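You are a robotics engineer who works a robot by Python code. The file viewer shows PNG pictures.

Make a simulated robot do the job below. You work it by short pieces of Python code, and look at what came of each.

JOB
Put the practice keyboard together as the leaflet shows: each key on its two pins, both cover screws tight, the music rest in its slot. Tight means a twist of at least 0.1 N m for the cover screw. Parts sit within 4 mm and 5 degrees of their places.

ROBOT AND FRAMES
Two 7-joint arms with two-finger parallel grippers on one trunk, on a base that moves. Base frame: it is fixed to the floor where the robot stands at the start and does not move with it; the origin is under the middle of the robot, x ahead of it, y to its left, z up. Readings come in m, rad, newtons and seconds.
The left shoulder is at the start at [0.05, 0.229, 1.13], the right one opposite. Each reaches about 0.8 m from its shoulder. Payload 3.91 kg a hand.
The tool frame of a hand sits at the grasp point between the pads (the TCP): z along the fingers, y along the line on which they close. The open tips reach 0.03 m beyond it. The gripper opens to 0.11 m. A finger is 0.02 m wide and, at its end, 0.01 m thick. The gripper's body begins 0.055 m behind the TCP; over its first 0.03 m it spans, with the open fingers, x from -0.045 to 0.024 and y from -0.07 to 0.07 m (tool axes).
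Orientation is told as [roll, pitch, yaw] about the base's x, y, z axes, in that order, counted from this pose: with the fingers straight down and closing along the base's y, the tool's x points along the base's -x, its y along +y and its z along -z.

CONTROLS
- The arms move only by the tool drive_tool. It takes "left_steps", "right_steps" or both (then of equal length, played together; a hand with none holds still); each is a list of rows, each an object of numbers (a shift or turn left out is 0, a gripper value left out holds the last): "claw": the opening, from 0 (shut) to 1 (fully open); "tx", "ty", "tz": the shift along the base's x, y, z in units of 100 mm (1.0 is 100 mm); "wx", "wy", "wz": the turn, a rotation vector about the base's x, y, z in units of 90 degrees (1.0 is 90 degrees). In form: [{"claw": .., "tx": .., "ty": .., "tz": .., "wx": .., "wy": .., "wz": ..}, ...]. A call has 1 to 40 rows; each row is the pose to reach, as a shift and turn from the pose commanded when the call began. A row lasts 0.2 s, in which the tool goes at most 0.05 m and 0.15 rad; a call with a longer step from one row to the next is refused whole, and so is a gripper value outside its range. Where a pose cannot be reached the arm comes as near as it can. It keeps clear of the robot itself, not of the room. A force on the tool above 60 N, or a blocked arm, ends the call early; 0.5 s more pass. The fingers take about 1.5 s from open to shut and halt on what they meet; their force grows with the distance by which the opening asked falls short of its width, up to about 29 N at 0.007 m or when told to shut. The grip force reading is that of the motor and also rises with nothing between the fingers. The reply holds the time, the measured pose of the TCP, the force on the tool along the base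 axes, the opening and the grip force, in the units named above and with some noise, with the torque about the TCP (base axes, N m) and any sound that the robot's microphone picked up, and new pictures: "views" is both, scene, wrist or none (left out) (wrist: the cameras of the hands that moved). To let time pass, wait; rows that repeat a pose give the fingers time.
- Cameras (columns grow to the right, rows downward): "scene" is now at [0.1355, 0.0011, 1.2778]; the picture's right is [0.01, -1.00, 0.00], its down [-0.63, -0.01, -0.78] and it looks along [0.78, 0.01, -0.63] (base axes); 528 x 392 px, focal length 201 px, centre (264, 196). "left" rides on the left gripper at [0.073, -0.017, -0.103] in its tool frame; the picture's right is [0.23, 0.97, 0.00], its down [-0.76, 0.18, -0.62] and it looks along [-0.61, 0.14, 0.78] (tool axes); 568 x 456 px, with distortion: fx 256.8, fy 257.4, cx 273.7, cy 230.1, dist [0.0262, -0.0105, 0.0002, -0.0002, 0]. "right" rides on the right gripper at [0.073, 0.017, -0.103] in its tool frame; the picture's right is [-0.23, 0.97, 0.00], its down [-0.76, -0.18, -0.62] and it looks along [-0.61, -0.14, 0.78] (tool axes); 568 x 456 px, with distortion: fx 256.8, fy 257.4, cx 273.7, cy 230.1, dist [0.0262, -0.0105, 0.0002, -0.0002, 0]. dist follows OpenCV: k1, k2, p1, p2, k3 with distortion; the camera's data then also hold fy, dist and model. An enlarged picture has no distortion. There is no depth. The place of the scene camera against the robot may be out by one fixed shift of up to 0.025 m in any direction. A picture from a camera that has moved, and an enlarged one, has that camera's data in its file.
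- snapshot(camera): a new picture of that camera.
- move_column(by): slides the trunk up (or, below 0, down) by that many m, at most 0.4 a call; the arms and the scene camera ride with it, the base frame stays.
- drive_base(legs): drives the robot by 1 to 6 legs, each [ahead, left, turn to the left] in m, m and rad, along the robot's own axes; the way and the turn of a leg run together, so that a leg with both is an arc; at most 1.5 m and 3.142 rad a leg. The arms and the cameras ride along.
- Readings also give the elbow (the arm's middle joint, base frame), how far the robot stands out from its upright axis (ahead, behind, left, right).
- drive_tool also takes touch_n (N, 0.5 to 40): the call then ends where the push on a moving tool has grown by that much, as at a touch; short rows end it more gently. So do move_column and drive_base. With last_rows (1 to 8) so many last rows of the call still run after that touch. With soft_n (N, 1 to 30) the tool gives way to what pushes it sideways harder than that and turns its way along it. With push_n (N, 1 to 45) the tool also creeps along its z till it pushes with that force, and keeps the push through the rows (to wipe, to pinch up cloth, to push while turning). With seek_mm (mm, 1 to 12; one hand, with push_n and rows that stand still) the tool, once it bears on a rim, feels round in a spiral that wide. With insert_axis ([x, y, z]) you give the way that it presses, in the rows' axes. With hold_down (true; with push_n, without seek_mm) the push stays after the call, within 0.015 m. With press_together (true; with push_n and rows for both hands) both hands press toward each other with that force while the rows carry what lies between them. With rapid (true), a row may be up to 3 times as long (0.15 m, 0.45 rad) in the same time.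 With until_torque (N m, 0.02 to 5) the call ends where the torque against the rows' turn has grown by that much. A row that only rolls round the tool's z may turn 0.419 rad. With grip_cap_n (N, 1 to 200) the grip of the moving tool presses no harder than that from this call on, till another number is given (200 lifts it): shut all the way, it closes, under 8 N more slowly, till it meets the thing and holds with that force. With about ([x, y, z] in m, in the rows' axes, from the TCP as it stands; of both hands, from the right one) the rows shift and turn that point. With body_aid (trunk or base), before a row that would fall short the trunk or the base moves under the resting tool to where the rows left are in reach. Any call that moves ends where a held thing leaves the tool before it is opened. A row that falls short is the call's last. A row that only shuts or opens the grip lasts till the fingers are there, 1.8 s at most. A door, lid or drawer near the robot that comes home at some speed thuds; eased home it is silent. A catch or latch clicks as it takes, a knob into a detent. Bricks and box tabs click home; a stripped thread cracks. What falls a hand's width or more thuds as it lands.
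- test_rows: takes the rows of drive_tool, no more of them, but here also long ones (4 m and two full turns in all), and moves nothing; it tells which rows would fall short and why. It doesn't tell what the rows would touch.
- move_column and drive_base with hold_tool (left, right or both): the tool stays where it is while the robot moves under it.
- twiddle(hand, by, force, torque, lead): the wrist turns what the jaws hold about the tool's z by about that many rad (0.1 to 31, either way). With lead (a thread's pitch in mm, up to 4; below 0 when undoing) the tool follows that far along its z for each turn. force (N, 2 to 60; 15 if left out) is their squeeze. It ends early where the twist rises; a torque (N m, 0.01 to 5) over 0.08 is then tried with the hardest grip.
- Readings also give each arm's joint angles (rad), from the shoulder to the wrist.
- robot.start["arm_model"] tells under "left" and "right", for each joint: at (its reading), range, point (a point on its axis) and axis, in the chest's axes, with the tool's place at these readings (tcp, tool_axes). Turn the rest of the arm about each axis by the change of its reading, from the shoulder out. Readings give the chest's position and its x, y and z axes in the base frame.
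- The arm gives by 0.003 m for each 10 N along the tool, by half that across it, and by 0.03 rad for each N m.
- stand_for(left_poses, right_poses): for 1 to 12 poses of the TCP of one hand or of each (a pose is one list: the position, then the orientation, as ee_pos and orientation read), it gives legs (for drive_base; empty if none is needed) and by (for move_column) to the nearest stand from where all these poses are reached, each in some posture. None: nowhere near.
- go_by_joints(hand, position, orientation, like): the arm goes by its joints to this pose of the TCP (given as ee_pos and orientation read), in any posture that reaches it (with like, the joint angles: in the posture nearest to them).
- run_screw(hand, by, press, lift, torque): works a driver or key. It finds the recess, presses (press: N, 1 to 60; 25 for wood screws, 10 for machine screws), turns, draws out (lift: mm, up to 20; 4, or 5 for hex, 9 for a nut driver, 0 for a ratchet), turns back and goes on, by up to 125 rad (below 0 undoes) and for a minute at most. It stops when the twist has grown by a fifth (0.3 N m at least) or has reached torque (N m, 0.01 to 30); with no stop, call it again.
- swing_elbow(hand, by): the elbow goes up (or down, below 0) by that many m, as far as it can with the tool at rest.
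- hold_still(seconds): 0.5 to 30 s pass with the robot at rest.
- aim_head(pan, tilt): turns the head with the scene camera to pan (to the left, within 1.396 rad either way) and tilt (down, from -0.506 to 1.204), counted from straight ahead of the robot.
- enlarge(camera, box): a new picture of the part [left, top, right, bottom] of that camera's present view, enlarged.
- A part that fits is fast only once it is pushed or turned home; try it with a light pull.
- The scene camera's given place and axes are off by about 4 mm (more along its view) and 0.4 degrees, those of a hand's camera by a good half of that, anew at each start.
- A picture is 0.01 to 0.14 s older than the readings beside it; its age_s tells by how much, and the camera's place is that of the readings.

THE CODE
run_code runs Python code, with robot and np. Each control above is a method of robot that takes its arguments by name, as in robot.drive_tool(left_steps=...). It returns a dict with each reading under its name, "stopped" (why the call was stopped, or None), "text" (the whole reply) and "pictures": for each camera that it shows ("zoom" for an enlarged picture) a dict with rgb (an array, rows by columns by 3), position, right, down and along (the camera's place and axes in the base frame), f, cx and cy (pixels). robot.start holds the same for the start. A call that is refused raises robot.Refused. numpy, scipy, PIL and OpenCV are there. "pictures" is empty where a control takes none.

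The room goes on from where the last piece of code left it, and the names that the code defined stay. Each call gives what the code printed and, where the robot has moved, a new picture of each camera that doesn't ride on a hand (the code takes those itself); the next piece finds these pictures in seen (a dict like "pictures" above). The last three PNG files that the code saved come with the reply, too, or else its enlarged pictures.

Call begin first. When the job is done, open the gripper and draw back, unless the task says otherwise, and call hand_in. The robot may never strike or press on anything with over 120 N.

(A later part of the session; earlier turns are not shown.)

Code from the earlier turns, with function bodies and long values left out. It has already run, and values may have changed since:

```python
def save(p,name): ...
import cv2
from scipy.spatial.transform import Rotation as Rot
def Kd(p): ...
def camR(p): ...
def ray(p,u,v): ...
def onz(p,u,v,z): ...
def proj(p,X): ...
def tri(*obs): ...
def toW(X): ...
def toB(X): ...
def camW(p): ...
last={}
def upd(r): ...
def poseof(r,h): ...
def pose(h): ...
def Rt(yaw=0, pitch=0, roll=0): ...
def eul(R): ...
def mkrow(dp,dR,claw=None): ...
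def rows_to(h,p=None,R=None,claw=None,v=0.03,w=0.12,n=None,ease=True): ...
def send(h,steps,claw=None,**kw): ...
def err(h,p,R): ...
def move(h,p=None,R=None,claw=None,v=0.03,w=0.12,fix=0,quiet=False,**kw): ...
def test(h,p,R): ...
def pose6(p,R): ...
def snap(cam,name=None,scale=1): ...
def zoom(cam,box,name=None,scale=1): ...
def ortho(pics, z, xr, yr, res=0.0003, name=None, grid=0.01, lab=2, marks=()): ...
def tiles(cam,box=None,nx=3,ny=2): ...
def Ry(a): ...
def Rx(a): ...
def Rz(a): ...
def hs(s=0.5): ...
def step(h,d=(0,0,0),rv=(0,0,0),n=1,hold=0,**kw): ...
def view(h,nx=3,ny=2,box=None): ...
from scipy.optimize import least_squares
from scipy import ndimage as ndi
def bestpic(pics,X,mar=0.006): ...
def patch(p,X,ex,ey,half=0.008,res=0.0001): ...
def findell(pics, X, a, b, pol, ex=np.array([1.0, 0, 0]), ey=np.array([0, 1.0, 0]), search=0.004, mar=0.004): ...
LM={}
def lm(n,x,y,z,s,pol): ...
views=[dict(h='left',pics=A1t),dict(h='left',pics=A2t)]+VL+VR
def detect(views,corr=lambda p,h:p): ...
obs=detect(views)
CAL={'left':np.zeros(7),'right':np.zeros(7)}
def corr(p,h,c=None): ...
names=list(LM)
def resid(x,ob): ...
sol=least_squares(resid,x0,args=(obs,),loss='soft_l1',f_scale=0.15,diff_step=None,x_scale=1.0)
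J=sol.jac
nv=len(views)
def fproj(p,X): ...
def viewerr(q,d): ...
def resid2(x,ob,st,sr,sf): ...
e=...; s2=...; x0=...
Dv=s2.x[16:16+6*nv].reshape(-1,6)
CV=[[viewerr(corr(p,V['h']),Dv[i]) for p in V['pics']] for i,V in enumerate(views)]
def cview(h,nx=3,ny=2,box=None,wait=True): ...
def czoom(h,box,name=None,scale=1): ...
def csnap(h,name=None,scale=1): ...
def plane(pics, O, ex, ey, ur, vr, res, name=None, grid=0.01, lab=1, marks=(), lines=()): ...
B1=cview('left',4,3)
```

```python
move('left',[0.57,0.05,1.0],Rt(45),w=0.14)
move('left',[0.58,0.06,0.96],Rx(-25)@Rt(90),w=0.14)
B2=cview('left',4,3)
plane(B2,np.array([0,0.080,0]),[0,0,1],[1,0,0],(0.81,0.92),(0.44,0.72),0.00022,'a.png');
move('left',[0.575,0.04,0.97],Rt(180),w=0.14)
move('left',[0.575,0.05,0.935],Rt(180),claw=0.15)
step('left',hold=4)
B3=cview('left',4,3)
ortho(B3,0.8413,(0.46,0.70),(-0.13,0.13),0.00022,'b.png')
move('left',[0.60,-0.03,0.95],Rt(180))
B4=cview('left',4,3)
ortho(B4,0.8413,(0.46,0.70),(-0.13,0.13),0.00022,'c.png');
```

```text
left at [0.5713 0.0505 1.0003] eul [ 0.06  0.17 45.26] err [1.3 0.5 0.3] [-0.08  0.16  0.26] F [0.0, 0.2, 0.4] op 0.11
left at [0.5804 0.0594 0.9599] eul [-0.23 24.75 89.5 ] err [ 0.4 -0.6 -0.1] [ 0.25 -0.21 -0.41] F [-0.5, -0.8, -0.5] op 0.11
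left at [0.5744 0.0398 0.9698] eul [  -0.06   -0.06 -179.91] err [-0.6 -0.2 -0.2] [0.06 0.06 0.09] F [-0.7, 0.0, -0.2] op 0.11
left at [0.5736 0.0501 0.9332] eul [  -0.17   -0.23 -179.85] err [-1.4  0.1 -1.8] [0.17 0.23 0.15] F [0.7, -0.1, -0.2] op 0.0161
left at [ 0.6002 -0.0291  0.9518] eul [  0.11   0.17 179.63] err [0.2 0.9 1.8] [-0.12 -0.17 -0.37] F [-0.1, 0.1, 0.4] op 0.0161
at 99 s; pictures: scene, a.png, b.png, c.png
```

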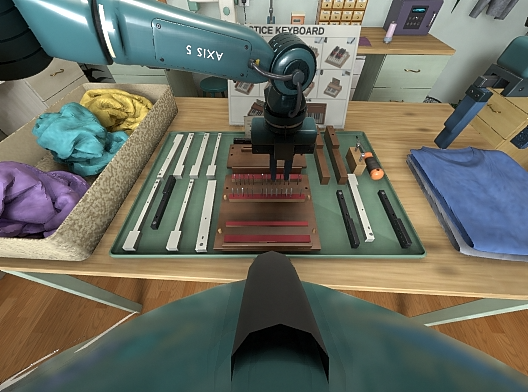

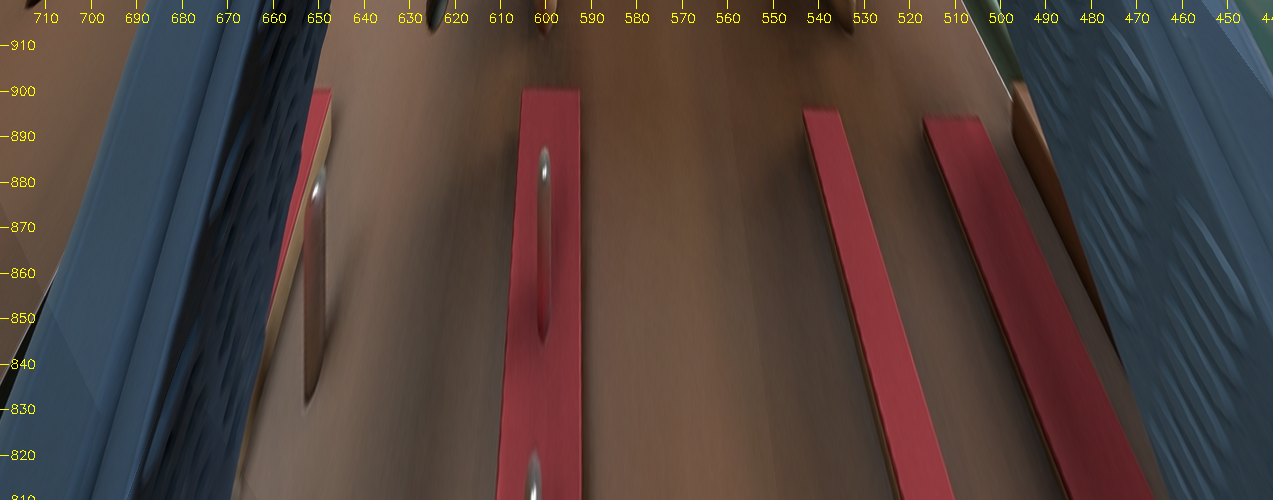

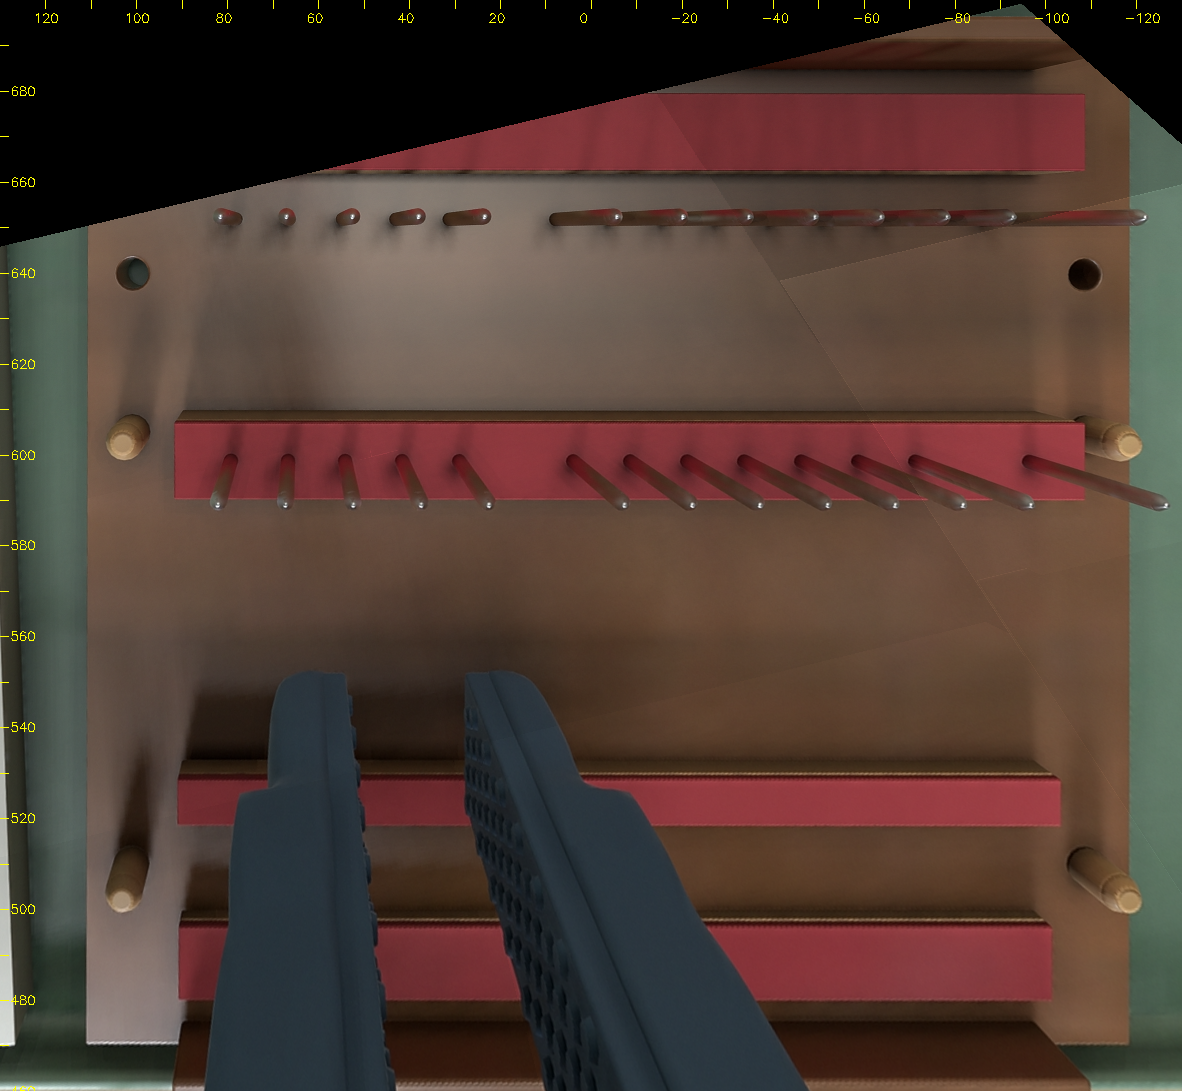

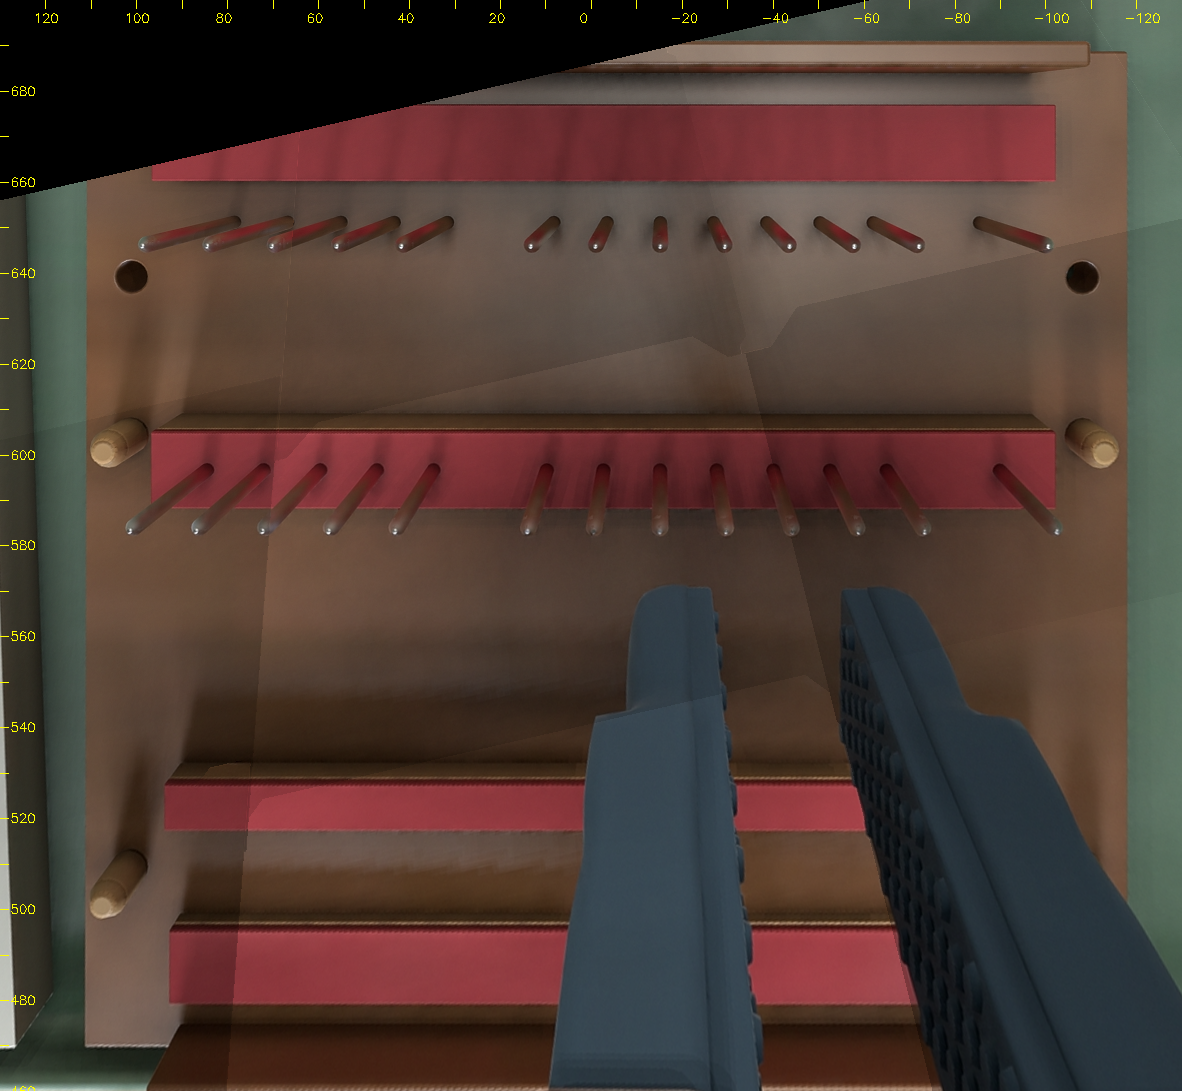

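```python
def pick_tile(pics,X):
    bs=np.full(len(X),-1e9); bi=np.full(len(X),-1)
    for k,p in enumerate(pics):
        c=(X-p['position'])@camR(p).T; z=np.maximum(c[:,2],1e-4)
        u=c[:,0]/z*p['f']+p['cx']; v=c[:,1]/z*p['f']+p['cy']; H,Wd=p['rgb'].shape[:2]
        m=np.minimum(np.minimum(u,Wd-1-u),np.minimum(v,H-1-v))*z/p['f']; m[c[:,2]<0.01]=-1
        s=m>bs; bs[s]=m[s]; bi[s]=k
    return bi,bs
def pj(p,X):
    c=(X-p['position'])@camR(p).T
    return c[:,:2]/c[:,2:]*p['f']+np.array([p['cx'],p['cy']]),c[:,2]
def edges(pics,X,T,rng,thr=0.05,feat=None,along=0.0005):
    # returns per sample: ok, normalised image point, normal, strength (all tiles share one camera pose)
    bi,bs=pick_tile(pics,X); N=len(X); ok=np.zeros(N,bool); Q=np.zeros((N,2)); NN=np.zeros((N,2)); S=np.zeros(N)
    for k,p in enumerate(pics):
        idx=np.where((bi==k)&(bs>rng*0.8))[0]
        if not len(idx): continue
        uv,z=pj(p,X[idx]); t=pj(p,X[idx]+T[idx]*1e-4)[0]-uv; t/=np.linalg.norm(t,axis=1)[:,None]; n=np.stack([-t[:,1],t[:,0]],1)
        px=p['f']/z; s=np.linspace(-1,1,61)*rng; a=np.linspace(-1,1,5)*along
        G=uv[:,None,None]+n[:,None,None]*(s[None,:,None,None]*px[:,None,None,None])+t[:,None,None]*(a[None,None,:,None]*px[:,None,None,None])
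        G=G.reshape(len(idx),-1,2).astype(np.float32)
        im=cv2.remap(cv2.GaussianBlur(p['rgb'].astype(np.float32),(0,0),0.8),G[...,0],G[...,1],cv2.INTER_LINEAR,borderMode=cv2.BORDER_REPLICATE).reshape(len(idx),61,5,3).mean(2)
        if feat is not None: im=feat(im)
        sc=im.mean((1,2))[:,None]+25 if feat is None else 1
        g=np.linalg.norm(ndi.gaussian_filter1d(im,max(0.6,0.00012/(rng/30)),axis=1,order=1),axis=2)/sc/(rng/30*1000)
        gw=g*(1-0.35*(s/rng)**2); gw[:,:2]=0; gw[:,-2:]=0
        j=gw.argmax(1); j=np.clip(j,1,59); r=np.arange(len(idx)); d=(g[r,j-1]-g[r,j+1])/(2*(g[r,j-1]-2*g[r,j]+g[r,j+1])-1e-9); d=np.clip(d,-1,1)
        off=(j+d-30)/30*rng
        Q[idx]=(uv+n*(off*px)[:,None]-np.array([p['cx'],p['cy']]))/p['f']; NN[idx]=n; S[idx]=g[r,j]; ok[idx]=(g[r,j]>thr)&(j>2)&(j<58)
    return ok,Q,NN,S
def eres(p,X,Q,NN):
    c=(X-p['position'])@camR(p).T
    return ((c[:,:2]/c[:,2:]-Q)*NN).sum(1)*c[:,2]*1000
def seg(a,b,d=3):
    a=np.array(a,float);b=np.array(b,float);n=max(2,int(np.linalg.norm(b-a)/d)); s=(np.arange(n)+.5)/n
    return a+(b-a)*s[:,None],np.tile((b-a)/np.linalg.norm(b-a),(n,1))
def circ(c,a,b=None,n=16):
    b=a if b is None else b; t=np.arange(n)/n*2*np.pi
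    X=np.array(c,float)+np.stack([a*np.cos(t),b*np.sin(t),0*t],1); T=np.stack([-a*np.sin(t),b*np.cos(t),0*t],1)
    return X,T/np.linalg.norm(T,axis=1)[:,None]
def cat(L): return np.vstack([l[0] for l in L])/1000,np.vstack([l[1] for l in L]),np.concatenate([[i]*len(l[0]) for i,l in enumerate(L)])
def pose4(x,y,z,yaw): return np.array([x,y,z],float),Rz(yaw)
def app(P,X): return np.array(X)@P[1].T+P[0]
def inv(P): return -P[1].T@P[0],P[1].T
def mul(P,Q): return P[0]+P[1]@Q[0],P[1]@Q[1]
def dpose(P,d): return P[0]+d[:3]*1e-3,Rot.from_rotvec(d[3:6]*1e-3).as_matrix()@P[1]
def track(pics,model,P0,sig=(2,2,1,2,2,15),rngs=(0.003,0.0015,0.0008),thr=0.15,se=0.25):
    X,T,ID=model; d=np.zeros(6); sig=np.array(sig,float)
    for rng in rngs:
        P=dpose(P0,d); ok,Q,NN,S=edges(pics,app(P,X),T@P[1].T,rng,thr)
        f=lambda d:np.r_[eres(pics[0],app(dpose(P0,d),X[ok]),Q[ok],NN[ok])/se,d/sig*np.sqrt(3)]
        for it in range(8):
            r=f(d); J=np.stack([(f(d+np.eye(6)[k]*0.01)-r)/0.01 for k in range(6)],1)
            w=np.ones(len(r)); c=rng*1000*0.3/se; w[:-6]=1/(1+(r[:-6]/c)**2)
            d=d-np.linalg.lstsq(J*w[:,None],r*w,rcond=None)[0]
    r=f(d)[:-6]*se
    return dpose(P0,d),dict(d=d,n=int((abs(r)<0.25).sum()),N=len(X),med=float(np.median(abs(r))) if len(r) else 9,r=r,ID=ID[ok])
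BW=114.5
BMOD=cat([seg((-165,BW,0),(45,BW,0)),seg((-165,-BW,0),(45,-BW,0)),circ((0,104.5,0),3.6,n=24),circ((0,-104.5,0),3.6,n=24),seg((-169,97,0),(-169,113,0),2),seg((-169,-97,0),(-169,-113,0),2)])
BASE=pose4(0.6392,-0.0033,0.8413,-0.05)
for nm,V in [('B3',B3),('B4',B4),('A1',CV[0]),('13',CV[13])]:
    P,i=track(V,BMOD,BASE); print(nm,i['d'].round(2),i['n'],i['N'],round(i['med'],3),[round(float(np.median(i['r'][i['ID']==k])),2) if (i['ID']==k).any() else None for k in range(6)])
move('left',[0.56,0.26,1.05],Rt(180),claw=0.4)
B5=cview('left'); ortho(B5,0.826,(0.36,0.70),(0.1,0.6),0.0005,'a.png')
S3=snap('scene'); zoom('scene',[0,70,200,270],'b.png',2);
```

```text
B3 [ 0.45 -0.48  0.21  0.83  0.9  -0.48] 176 204 0.03 [-0.03, 0.0, -0.04, 0.11, 0.06, -0.01]
B4 [-0.16 -0.16 -0.01  0.63  1.66  0.03] 177 204 0.023 [-0.01, 0.01, 0.1, 0.08, 0.07, None]
A1 [-0.97  0.85  0.15  0.15  0.59 -0.53] 179 204 0.058 [-0.04, 0.02, 0.07, 0.07, 0.18, -0.19]
13 [-0.91  0.85  0.13  0.35 -0.02 -0.11] 164 204 0.035 [-0.01, 0.04, 0.08, 0.01, 0.04, 0.01]
left at [0.5605 0.2594 1.0485] eul [   0.     -0.11 -179.91] err [ 0.5 -0.6 -1.5] [-0.    0.11  0.09] F [-0.4, -0.3, 0.0] op 0.0443
at 102 s; pictures: scene, a.png, b.png
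```

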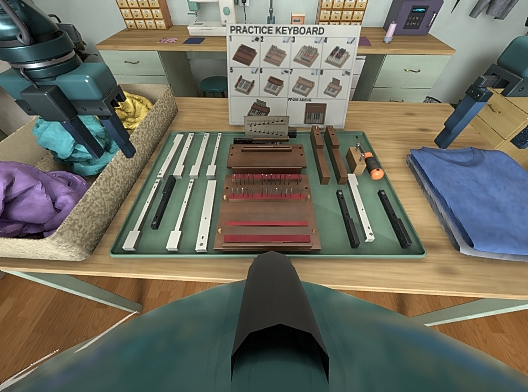

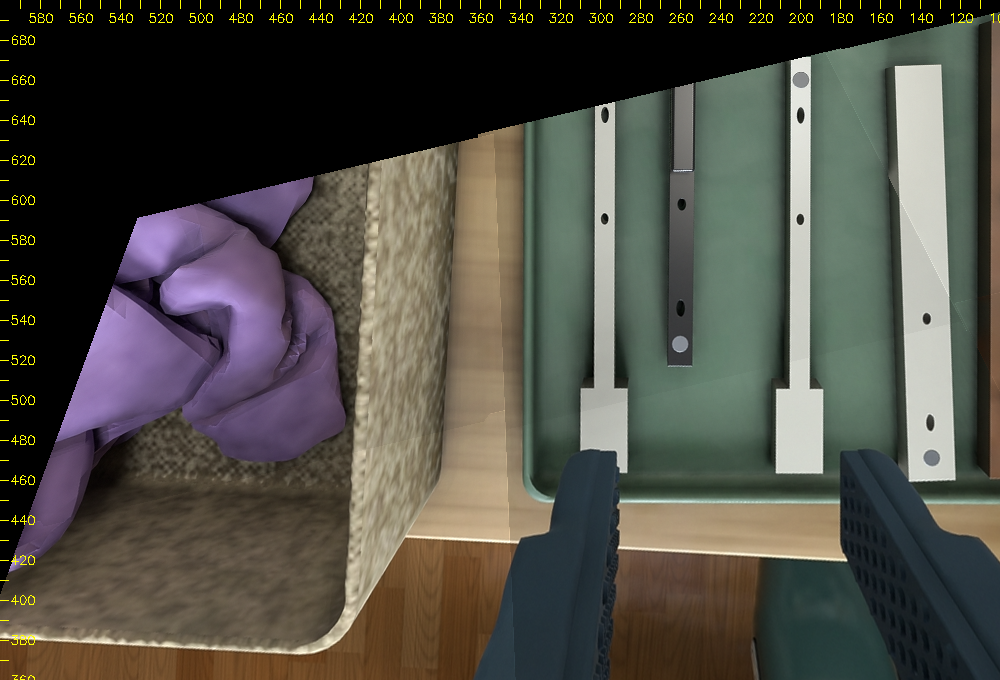

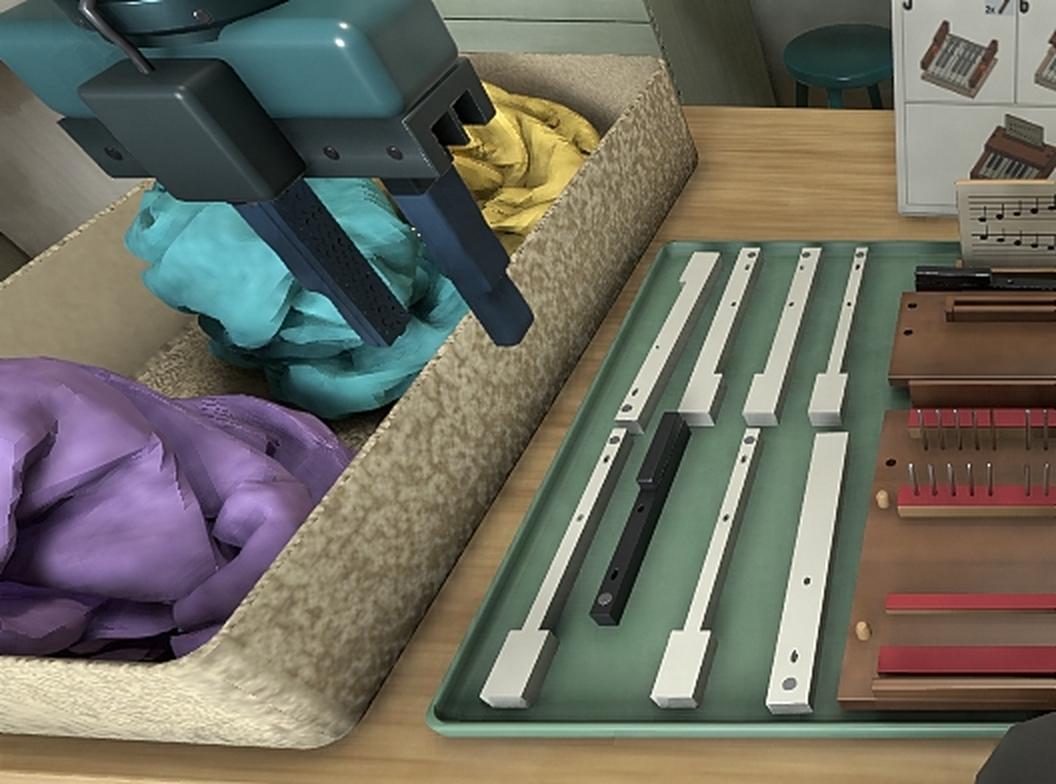

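```python
HW=11.25; TW=4.75
def kmodel(kind,inhand=False):
    L=[circ((0,0,0),2.65,1.85,20),circ((49.8,0,0),3.85,1.87,20),circ((66.8,0,0),3.85,3.85,16)]
    if kind=='K':
        L+=[seg((-13,5.75,0),(75,5.75,0)),seg((-13,-5.75,0),(75,-5.75,0))]
        if not inhand: L+=[seg((77,-4,0),(77,4,0),1.5)]
        return cat(L)
    l=HW if kind in'CX' else TW; r=HW if kind in'EX' else TW; u0=-12 if inhand else -78
    L+=[seg((u0,l,0),(75,l,0)),seg((u0,-r,0),(75,-r,0))]
    if not inhand: L+=[seg((77,-4,0),(77,4,0),1.5),seg((-120,-9,0),(-120,9,0),2),seg((-118,HW,0),(-83,HW,0)),seg((-118,-HW,0),(-83,-HW,0))]
    return cat(L)
KEY={'k1':('D',pose4(.5930,.2963,.8407,0)),'k2':('D',pose4(.5929,.2028,.8407,0)),'k3':('X',pose4(.5455,.1422,.8406,182.1)),
 'k4':('C',pose4(.7573,.2949,.8406,177.4)),'k5':('C',pose4(.8065,.2500,.8406,0)),'k6':('E',pose4(.8065,.2030,.8406,0)),'k7':('D',pose4(.8065,.1560,.8406,0)),
 'k8':('E',pose4(.5700,-.2357,.8403,178.7)),'b1':('K',pose4(.6000,.2595,.8407,179.5)),'b2':('K',pose4(.5555,-.1937,.8404,0)),'b3':('K',pose4(.5555,-.3047,.8404,0))}
for n,(kind,P0) in KEY.items():
    for vi in ([1,4,5] if P0[0][1]>0 else [11,12]):
        P,i=track(CV[vi],kmodel(kind),P0,sig=(3,3,0.3,1,1,20))
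        print(n,kind,vi,(P[0]*1000).round(1),i['d'][5].round(1),i['n'],i['N'],[round(float(np.median(i['r'][i['ID']==k])),2) if (i['ID']==k).sum()>2 else None for k in range(9)])
ortho(CV[1],0.8406,(0.66,0.90),(0.13,0.32),0.00022,'a.png');
ortho(CV[12],0.8404,(0.46,0.65),(-0.33,-0.17),0.00018,'b.png');
plane(CV[11],np.array([0,-0.1937-0.00575,0]),[0,0,1],[-1,0,0],(0.82,0.87),(-0.65,-0.46),0.00018,'c.png');
```

```text
k1 D 1 [593.  296.3 840.8] -1.5 165 194 [0.09, 0.09, -0.07, 0.04, -0.07, -0.56, None, -0.13, 0.01]
k1 D 4 [593.1 296.4 840.7] -1.3 166 194 [0.09, 0.09, 0.0, 0.03, -0.04, -0.54, 0.44, 0.07, -0.07]
k1 D 5 [593.  296.4 840.7] -2.1 130 194 [0.03, 0.06, -0.03, 0.02, -0.03, -0.6, None, None, None]
k2 D 1 [593.  202.8 840.7] -1.5 161 194 [0.14, 0.12, -0.02, 0.07, -0.08, -0.51, None, 0.16, 0.04]
k2 D 4 [592.9 202.8 840.7] -1.1 180 194 [0.04, 0.06, -0.06, 0.01, -0.02, -0.57, None, 0.02, -0.0]
k2 D 5 [592.9 202.8 840.7] -1.7 115 194 [0.01, 0.06, -0.05, 0.01, -0.02, -0.59, None, None, None]
k3 X 1 [545.5 142.1 840.5] 0.2 124 194 [-0.01, None, None, -0.12, 0.1, None, 0.63, -0.12, 0.14]
k3 X 4 [545.5 142.2 840.4] -0.3 172 194 [-0.12, -0.07, -0.15, -0.13, 0.1, -0.57, None, -0.25, 0.09]
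k3 X 5 [547.  142.1 840.5] 0.4 53 194 [None, None, None, -0.18, 0.08, None, 0.0, -0.11, 0.11]
k4 C 1 [757.2 294.8 840.6] -2.1 153 194 [-0.0, 0.02, -0.13, -0.01, 0.01, -0.56, None, None, None]
k4 C 4 [757.2 294.9 840.5] -2.9 137 194 [0.01, 0.0, 0.01, -0.01, -0.0, -0.61, None, 0.01, 0.01]
k4 C 5 [757.3 294.8 840.6] -3.6 127 194 [-0.19, 0.03, -0.03, 0.01, 0.0, -0.62, None, -0.01, 0.02]
k5 C 1 [806.5 249.3 840.6] -1.2 113 194 [0.08, None, None, -0.01, 0.0, None, -0.0, -0.06, 0.04]
k5 C 4 [807.8 249.3 840.6] -1.6 124 194 [0.02, None, None, -0.03, 0.02, None, None, 0.0, 0.03]
k5 C 5 [807.9 249.2 840.6] -2.2 151 194 [0.09, 0.1, None, -0.01, 0.0, None, None, -0.02, 0.04]
k6 E 1 [807.9 202.5 840.6] -1.3 140 194 [-0.03, -0.01, None, -0.05, 0.06, None, None, -0.09, 0.08]
k6 E 4 [807.7 202.6 840.5] -1.2 112 194 [-0.06, None, None, -0.09, 0.1, None, 0.61, -0.14, 0.09]
k6 E 5 [807.8 202.4 840.5] -1.8 151 194 [0.04, 0.02, None, -0.06, 0.06, None, 0.75, -0.1, 0.07]
k7 D 1 [808.  155.7 840.6] -1.3 161 194 [0.08, 0.1, 0.01, 0.05, -0.05, None, None, 0.02, -0.03]
k7 D 4 [806.4 155.9 840.6] -0.3 31 194 [None, None, None, 0.01, None, None, -0.0, -0.02, None]
k7 D 5 [807.8 155.6 840.6] -1.7 152 194 [0.11, 0.11, None, 0.03, -0.03, None, None, -0.01, 0.01]
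k8 E 11 [ 570.4 -235.6  840.2] -0.2 152 194 [-0.06, -0.04, -0.06, -0.06, 0.07, -0.55, None, -0.05, 0.12]
k8 E 12 [ 570.1 -235.7  840.2] -1.9 175 194 [-0.1, -0.04, -0.14, -0.09, 0.08, -0.58, None, -0.12, 0.1]
b1 K 1 [600.  259.4 840.7] -2.9 96 119 [-0.08, -0.06, -0.0, -0.01, -0.06, 0.05, None, None, None]
b1 K 4 [599.9 259.4 840.8] -0.8 118 119 [0.01, 0.04, -0.08, 0.16, -0.12, -0.13, None, None, None]
b1 K 5 [599.9 259.5 840.7] -3.3 51 119 [-0.06, None, None, 0.23, -0.11, None, None, None, None]
b2 K 11 [ 555.7 -193.6  840.4] -1.1 112 119 [-0.05, -0.05, -0.04, 0.15, -0.16, -0.31, None, None, None]
b2 K 12 [ 555.8 -193.6  840.5] -2.6 94 119 [-0.26, -0.24, -0.07, 0.02, -0.03, -0.14, None, None, None]
b3 K 11 [ 555.5 -304.   840.4] -4.6 45 119 [-0.45, 0.0, -0.07, 0.31, -0.06, -0.71, None, None, None]
b3 K 12 [ 555.4 -304.4  840.4] -2.6 100 119 [-0.06, -0.04, -0.02, 0.23, -0.17, -0.39, None, None, None]
at 102 s; pictures: a.png, b.png, c.png
```

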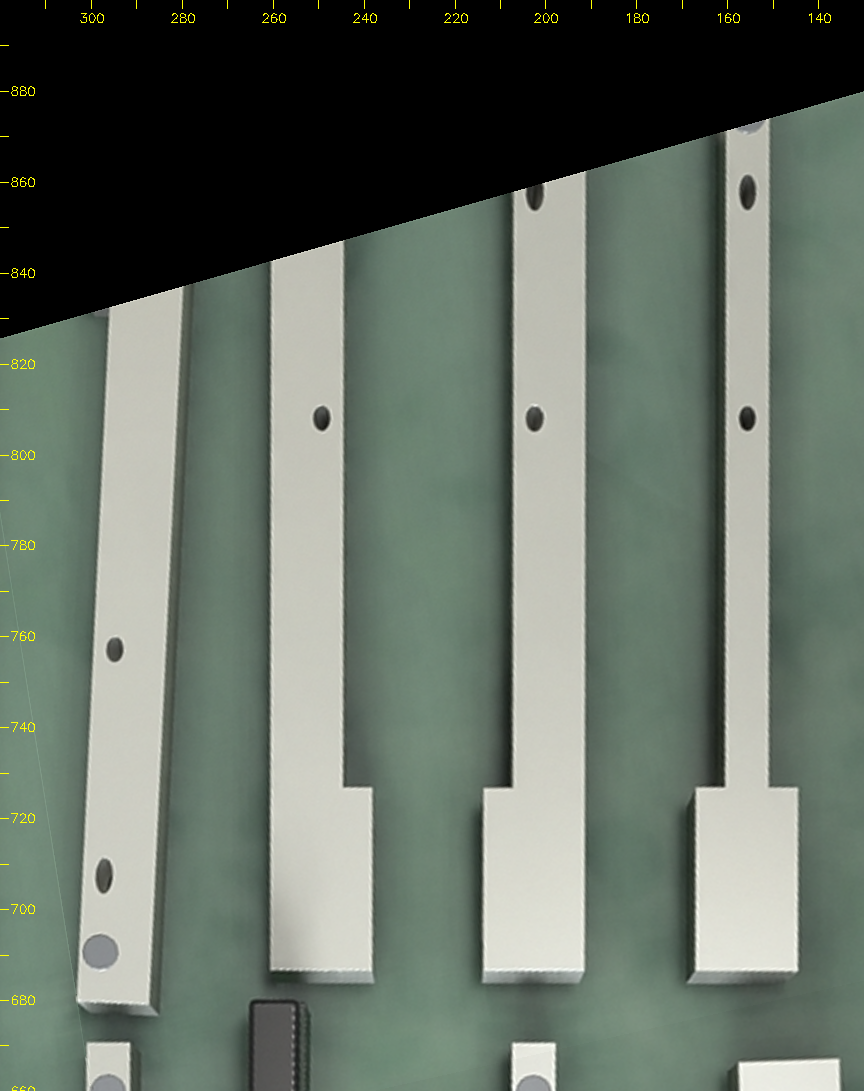

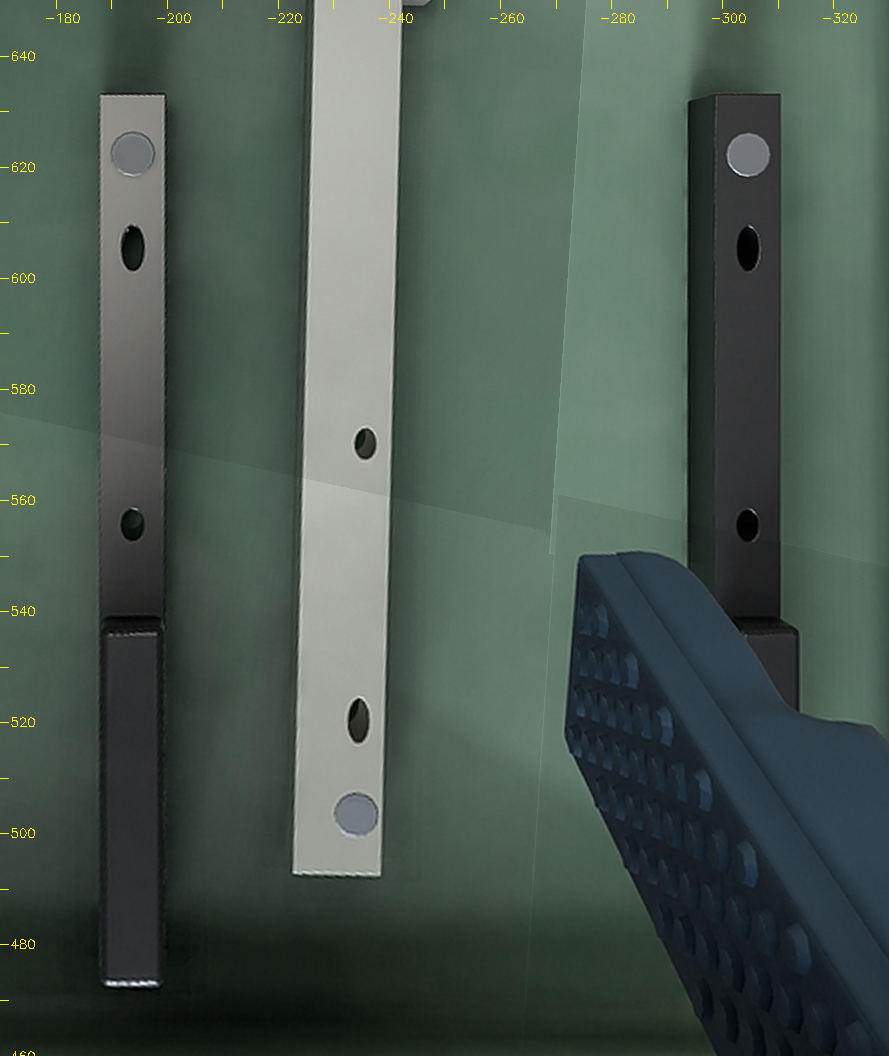

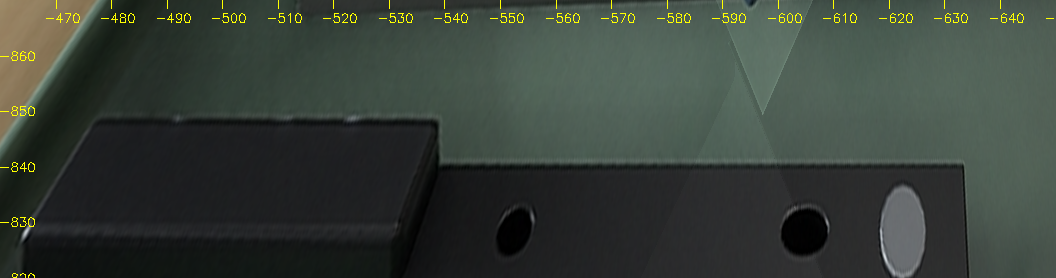

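```python
KEY['k5']=('C',pose4(.8079,.2493,.8406,-0.1)); KEY['k6']=('E',pose4(.8079,.2025,.8406,-0.1)); KEY['k7']=('D',pose4(.8079,.1557,.8406,-0.1))
def yawof(R): return np.degrees(np.arctan2(R[1,0],R[0,0]))
def kw(kind):
    if kind=='K': return 5.75,5.75
    return (HW if kind in'CX' else TW),(HW if kind in'EX' else TW)
def grasp_in_key(kind):
    l,r=kw(kind)
    if kind=='K': return np.array([-0.028,0,0.029]),Rt(180)
    return np.array([-0.027,(l-r)/2000,0.021]),Rt(180)
def servo(h,p,R,tol=(0.7,0.4,0.8),atol=0.3,n=12,gain=0.6,pts=None,verbose=False):
    # pts: points in the tool frame whose place counts
    pts=np.zeros((1,3)) if pts is None else np.array(pts)
    for i in range(n+1):
        P=pose(h); e=(app(P,pts)-app((p,R),pts))*1000; a=err(h,p,R)[1]
        good=(abs(e)<=np.array(tol)).all() and (abs(a)<atol).all()
        if verbose: print(i,e.round(2).tolist(),a.round(2))
        if good or i==n: return good,i,e
        r=step(h,(p-P[0])*gain,-a*gain)
        if r['stopped']: return False,i,e
def flat(P): return P[0].copy(),Rz(yawof(P[1]))
def up(P,dz): return P[0]+np.array([0,0,dz]),P[1]
def hover(h,n,dz=0.022):
    kind,P=KEY[n]; G=mul(P,grasp_in_key(kind)); w=sum(kw(kind))
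    move(h,*up(G,0.08),claw=(w+12)/110,w=0.14,quiet=True)
    move(h,*up(G,dz),v=0.02,quiet=True)
    V=cview(h); P2,i=track(V,kmodel(kind),P,sig=(3,3,1.0,1,1,20)); print(n,'seen',i['d'].round(2),i['n'],i['N'],round(i['med'],2))
    if i['n']>50: KEY[n]=(kind,flat(P2))
    return V
V=hover('left','k5')
ortho(V,0.8406,(0.72,0.89),(0.17,0.37),0.0002,'a.png',marks=[KEY['k5'][1][0]]); print(last['text'])
```

```text
k5 seen [ 0.81 -0.87  0.7   0.    0.01  0.09] 146 194 0.02
time: 106.1
left_ee_pos: [0.8571, 0.2706, 0.884]
left_orientation: [-0.001, 0.002, -2.868]
left_ft_force: [0.0, -0.5, -0.7]
left_mean force: [0.08, -0.06, 0.2]
left_moment: [0.0, 0.01, 0.01]
left_opening: 0.0281
left_grasp_force: 0.2
left_joint angles: [1.63, 0.456, -1.951, 0.902, -1.304, 1.328, 0.407]
left_elbow: [0.5659, 0.291, 1.1412]
right_ee_pos: [0.7892, -0.3515, 1.0775]
right_orientation: [-0.004, 0.002, -2.868]
right_ft_force: [-0.5, 0.2, -0.3]
right_mean force: [-0.09, -0.3, -0.13]
right_moment: [0.0, 0.0, 0.03]
right_opening: 0.11
right_grasp_force: 0.0
right_joint angles: [2.149, 1.227, -1.789, 1.96, -1.265, 1.796, 0.744]
right_elbow: [0.6193, -0.5884, 1.192]
trunk travel left (down, up): [-0.35, 0.153]
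robot x, y, heading: [0.3346, -0.1347, 0.271]
stands out: [0.714, 0.295, 0.417, 0.579]
chest position: [0.3334, -0.1353, 1.131]
chest axes: [[0.9639, 0.2664, 0.0], [-0.2664, 0.9639, 0.0], [0.0, 0.0, 1.0]]
head pan, tilt: [0.0, 0.899]
at 106 s; pictures: scene, a.png
```

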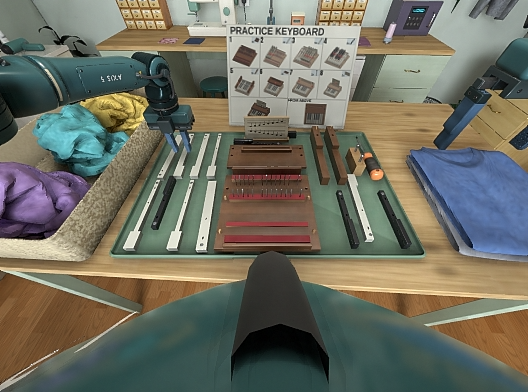

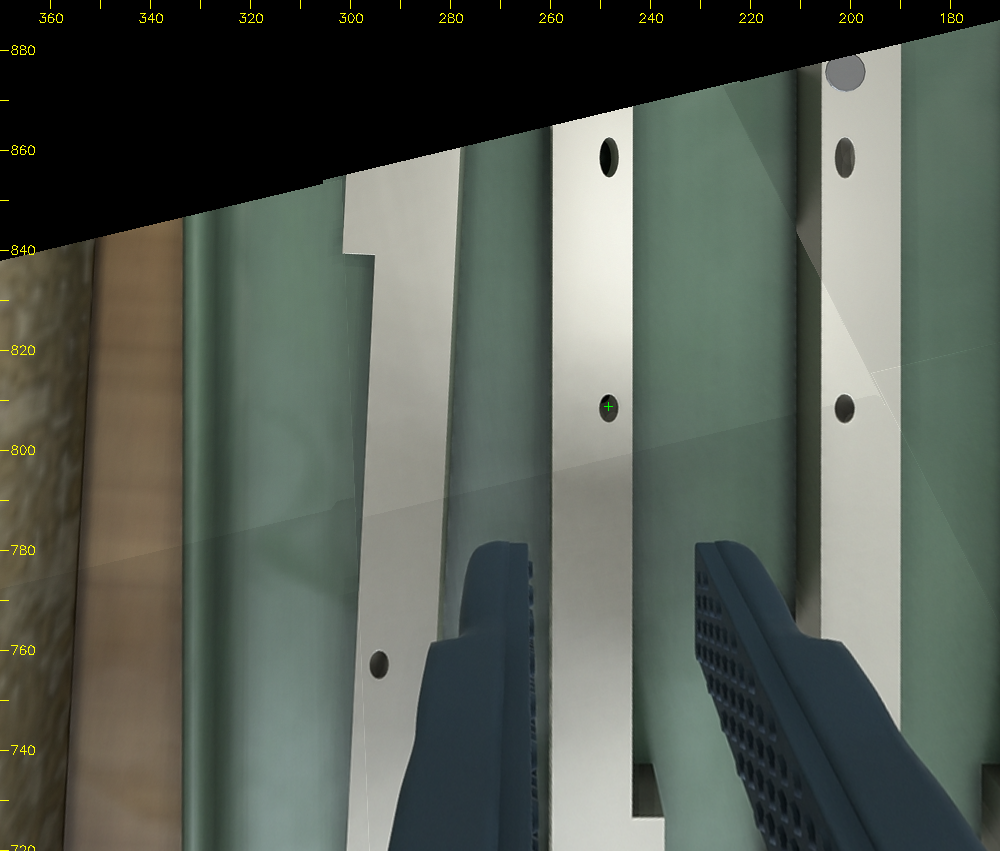

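```python
HELD={}
GOFF={'left':np.zeros(3),'right':np.zeros(3)}
def inhand(h,V=None,sig=(2,2,0.8,10,15,15),show=True):
    kind,K=HELD[h]
    if V is None: V=cview(h)
    T=pose(h); P,i=track(V,kmodel(kind,True),mul(T,K),sig=sig)
    K2=mul(inv(T),P)
    if show: print('inhand',(K2[0]*1000).round(2),'rot',np.degrees(Rot.from_matrix(Rt(180)@K2[1]).as_rotvec()).round(2),'chg',i['d'].round(2),i['n'],i['N'],round(i['med'],2))
    if i['n']>35: HELD[h]=(kind,K2)
    return V,i
def grab(h,n,cap=20):
    kind,P=KEY[n]; G=mul(P,grasp_in_key(kind)); G=(G[0]-G[1]@GOFF[h],G[1])
    r=move(h,*up(G,0.003),v=0.006,touch_n=5,quiet=True)
    if r['stopped']: return False
    print('servo',servo(h,*G,tol=(1,0.7,0.7),n=6))
    r=send(h,[(np.zeros(3),np.zeros(3))]*2,claw=0.0,grip_cap_n=cap); hs(0.5)
    print('grip',last[h+'_opening'],last[h+'_grasp_force'],last[h+'_mean force'])
    HELD[h]=(kind,mul(inv(pose(h)),P))
    step(h,(0,0,0.02),n=4)
    return True
print(V[0]['position'],pose('left')[0])
grab('left','k5')
V,i=inhand('left'); print(last['left_mean force'],last['left_opening'])
P=mul(pose('left'),HELD['left'][1])
ortho(V,P[0][2],(0.74,0.89),(0.19,0.33),0.00017,'a.png',marks=app(P,[[0,0,0],[.0498,0,0]]));
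```

```text
[0.8544 0.2653 0.9917] [0.7807 0.2518 0.884 ]
servo (np.False_, 6, array([[-0.7356,  1.6453, -0.599 ]]))
grip 0.0151 19.0 [-0.07, 0.03, -0.07]
inhand [26.66  5.94 21.47] rot [ 0.07  0.38 -0.04] chg [-0.96 -1.17 -1.01  1.15  4.65 -4.41] 87 114 0.07
[-0.13, 0.19, -0.43] 0.0151
at 114 s; pictures: scene, a.png
```

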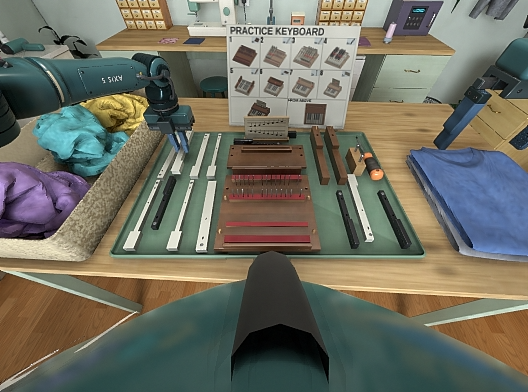

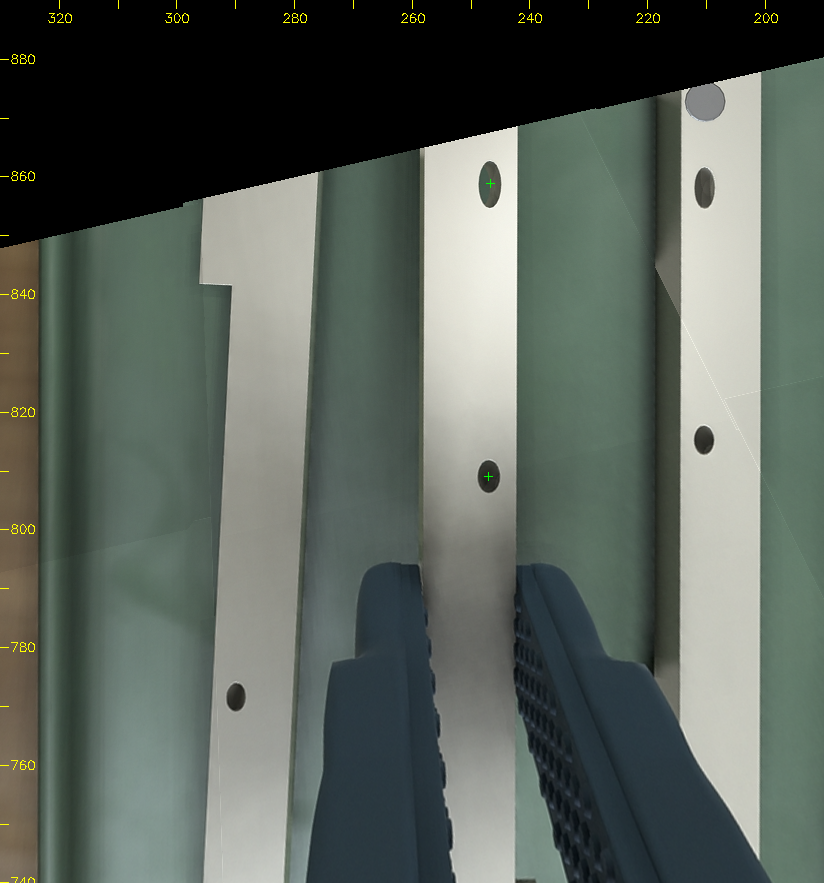

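```python
GOFF['left']=np.array([0,0.0027,0])
PINY=dict(C=82.25,Cs=70.5,D=58.75,Ds=47,E=35.25,F=11.75,Fs=0,G=-11.75,Gs=-23.5,A=-35.25,As=-47,B=-58.75,C2=-82.25)
def relcam(V,P):
    # cameras expressed in the frame P
    out=[]
    for p in V:
        q=dict(p); q['position']=P[1].T@(p['position']-P[0])
        for k in('right','down','along'): q[k]=P[1].T@p[k]
        out.append(q)
    return out
def pinsil(cam,u,y,z0,z1,r=1.5):
    d=np.array([u,y])-cam[:2]*1000; d/=np.linalg.norm(d); n=np.array([-d[1],d[0]])
    return [seg((u+s*r*n[0],y+s*r*n[1],z0),(u+s*r*n[0],y+s*r*n[1],z1),2) for s in(1,-1)]
RV=[]
for V in (B3,B4,B1,B2):
    P,i=track(V,BMOD,BASE); print(i['d'].round(2),i['n'],i['med']); RV.append(relcam(V,P))
for u,z0 in((-38,14),(12,3)):
  for nm,y in PINY.items():
    A=[];b=[]
    for V in RV[:3]:
        X,T,ID=cat(pinsil(V[0]['position'],u,y,z0,36)); ok,Q,NN,S=edges(V,X,T,0.0009,0.1)
        if ok.sum()<6: continue
        r=eres(V[0],X[ok],Q[ok],NN[ok]); J=np.stack([(eres(V[0],X[ok]+d,Q[ok],NN[ok])-r)/0.1 for d in([1e-4,0,0],[0,1e-4,0])],1)
        A.append(J);b.append(r)
    A=np.vstack(A);b=np.concatenate(b); s=least_squares(lambda x:A@x+b,[0,0],loss='cauchy',f_scale=0.15); print(nm,s.x.round(2),end='; ')
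  print()
ortho(RV[0],0.0415,(-0.05,0.025),(-0.1,0.1),0.00016,'a.png',marks=[(u/1000,y/1000) for u in(-38,12) for y in PINY.values()])
ortho(RV[2],0.0415,(-0.07,0.025),(-0.1,0.1),0.00016,'b.png',marks=[(u/1000,y/1000) for u in(-38,12) for y in PINY.values()]);
```

```text
[ 0.45 -0.48  0.21  0.83  0.9  -0.48] 176 0.02993553043351515
[-0.16 -0.16 -0.01  0.63  1.66  0.03] 177 0.022560845825540052
[-0.69  0.85 -0.08  0.22  0.87 -0.8 ] 127 0.025450917275834373
[-1.32  0.8   0.7  -0.02  0.32  0.52] 125 0.01522168891025663
C [ 0.34 -0.29]; Cs [ 0.32 -0.26]; D [ 0.34 -0.23]; Ds [ 0.34 -0.18]; E [ 0.34 -0.15]; F [ 0.28 -0.1 ]; Fs [ 0.27 -0.07]; G [ 0.3  -0.01]; Gs [0.29 0.04]; A [0.29 0.07]; As [0.27 0.12]; B [0.27 0.1 ]; C2 [0.26 0.21]; 
C [ 0.13 -0.34]; Cs [ 0.12 -0.32]; D [ 0.15 -0.24]; Ds [ 0.15 -0.27]; E [ 0.16 -0.22]; F [ 0.16 -0.14]; Fs [ 0.16 -0.07]; G [ 0.14 -0.01]; Gs [0.12 0.02]; A [0.09 0.06]; As [0.08 0.08]; B [0.11 0.13]; C2 [0.11 0.22];
at 114 s; pictures: a.png, b.png
```

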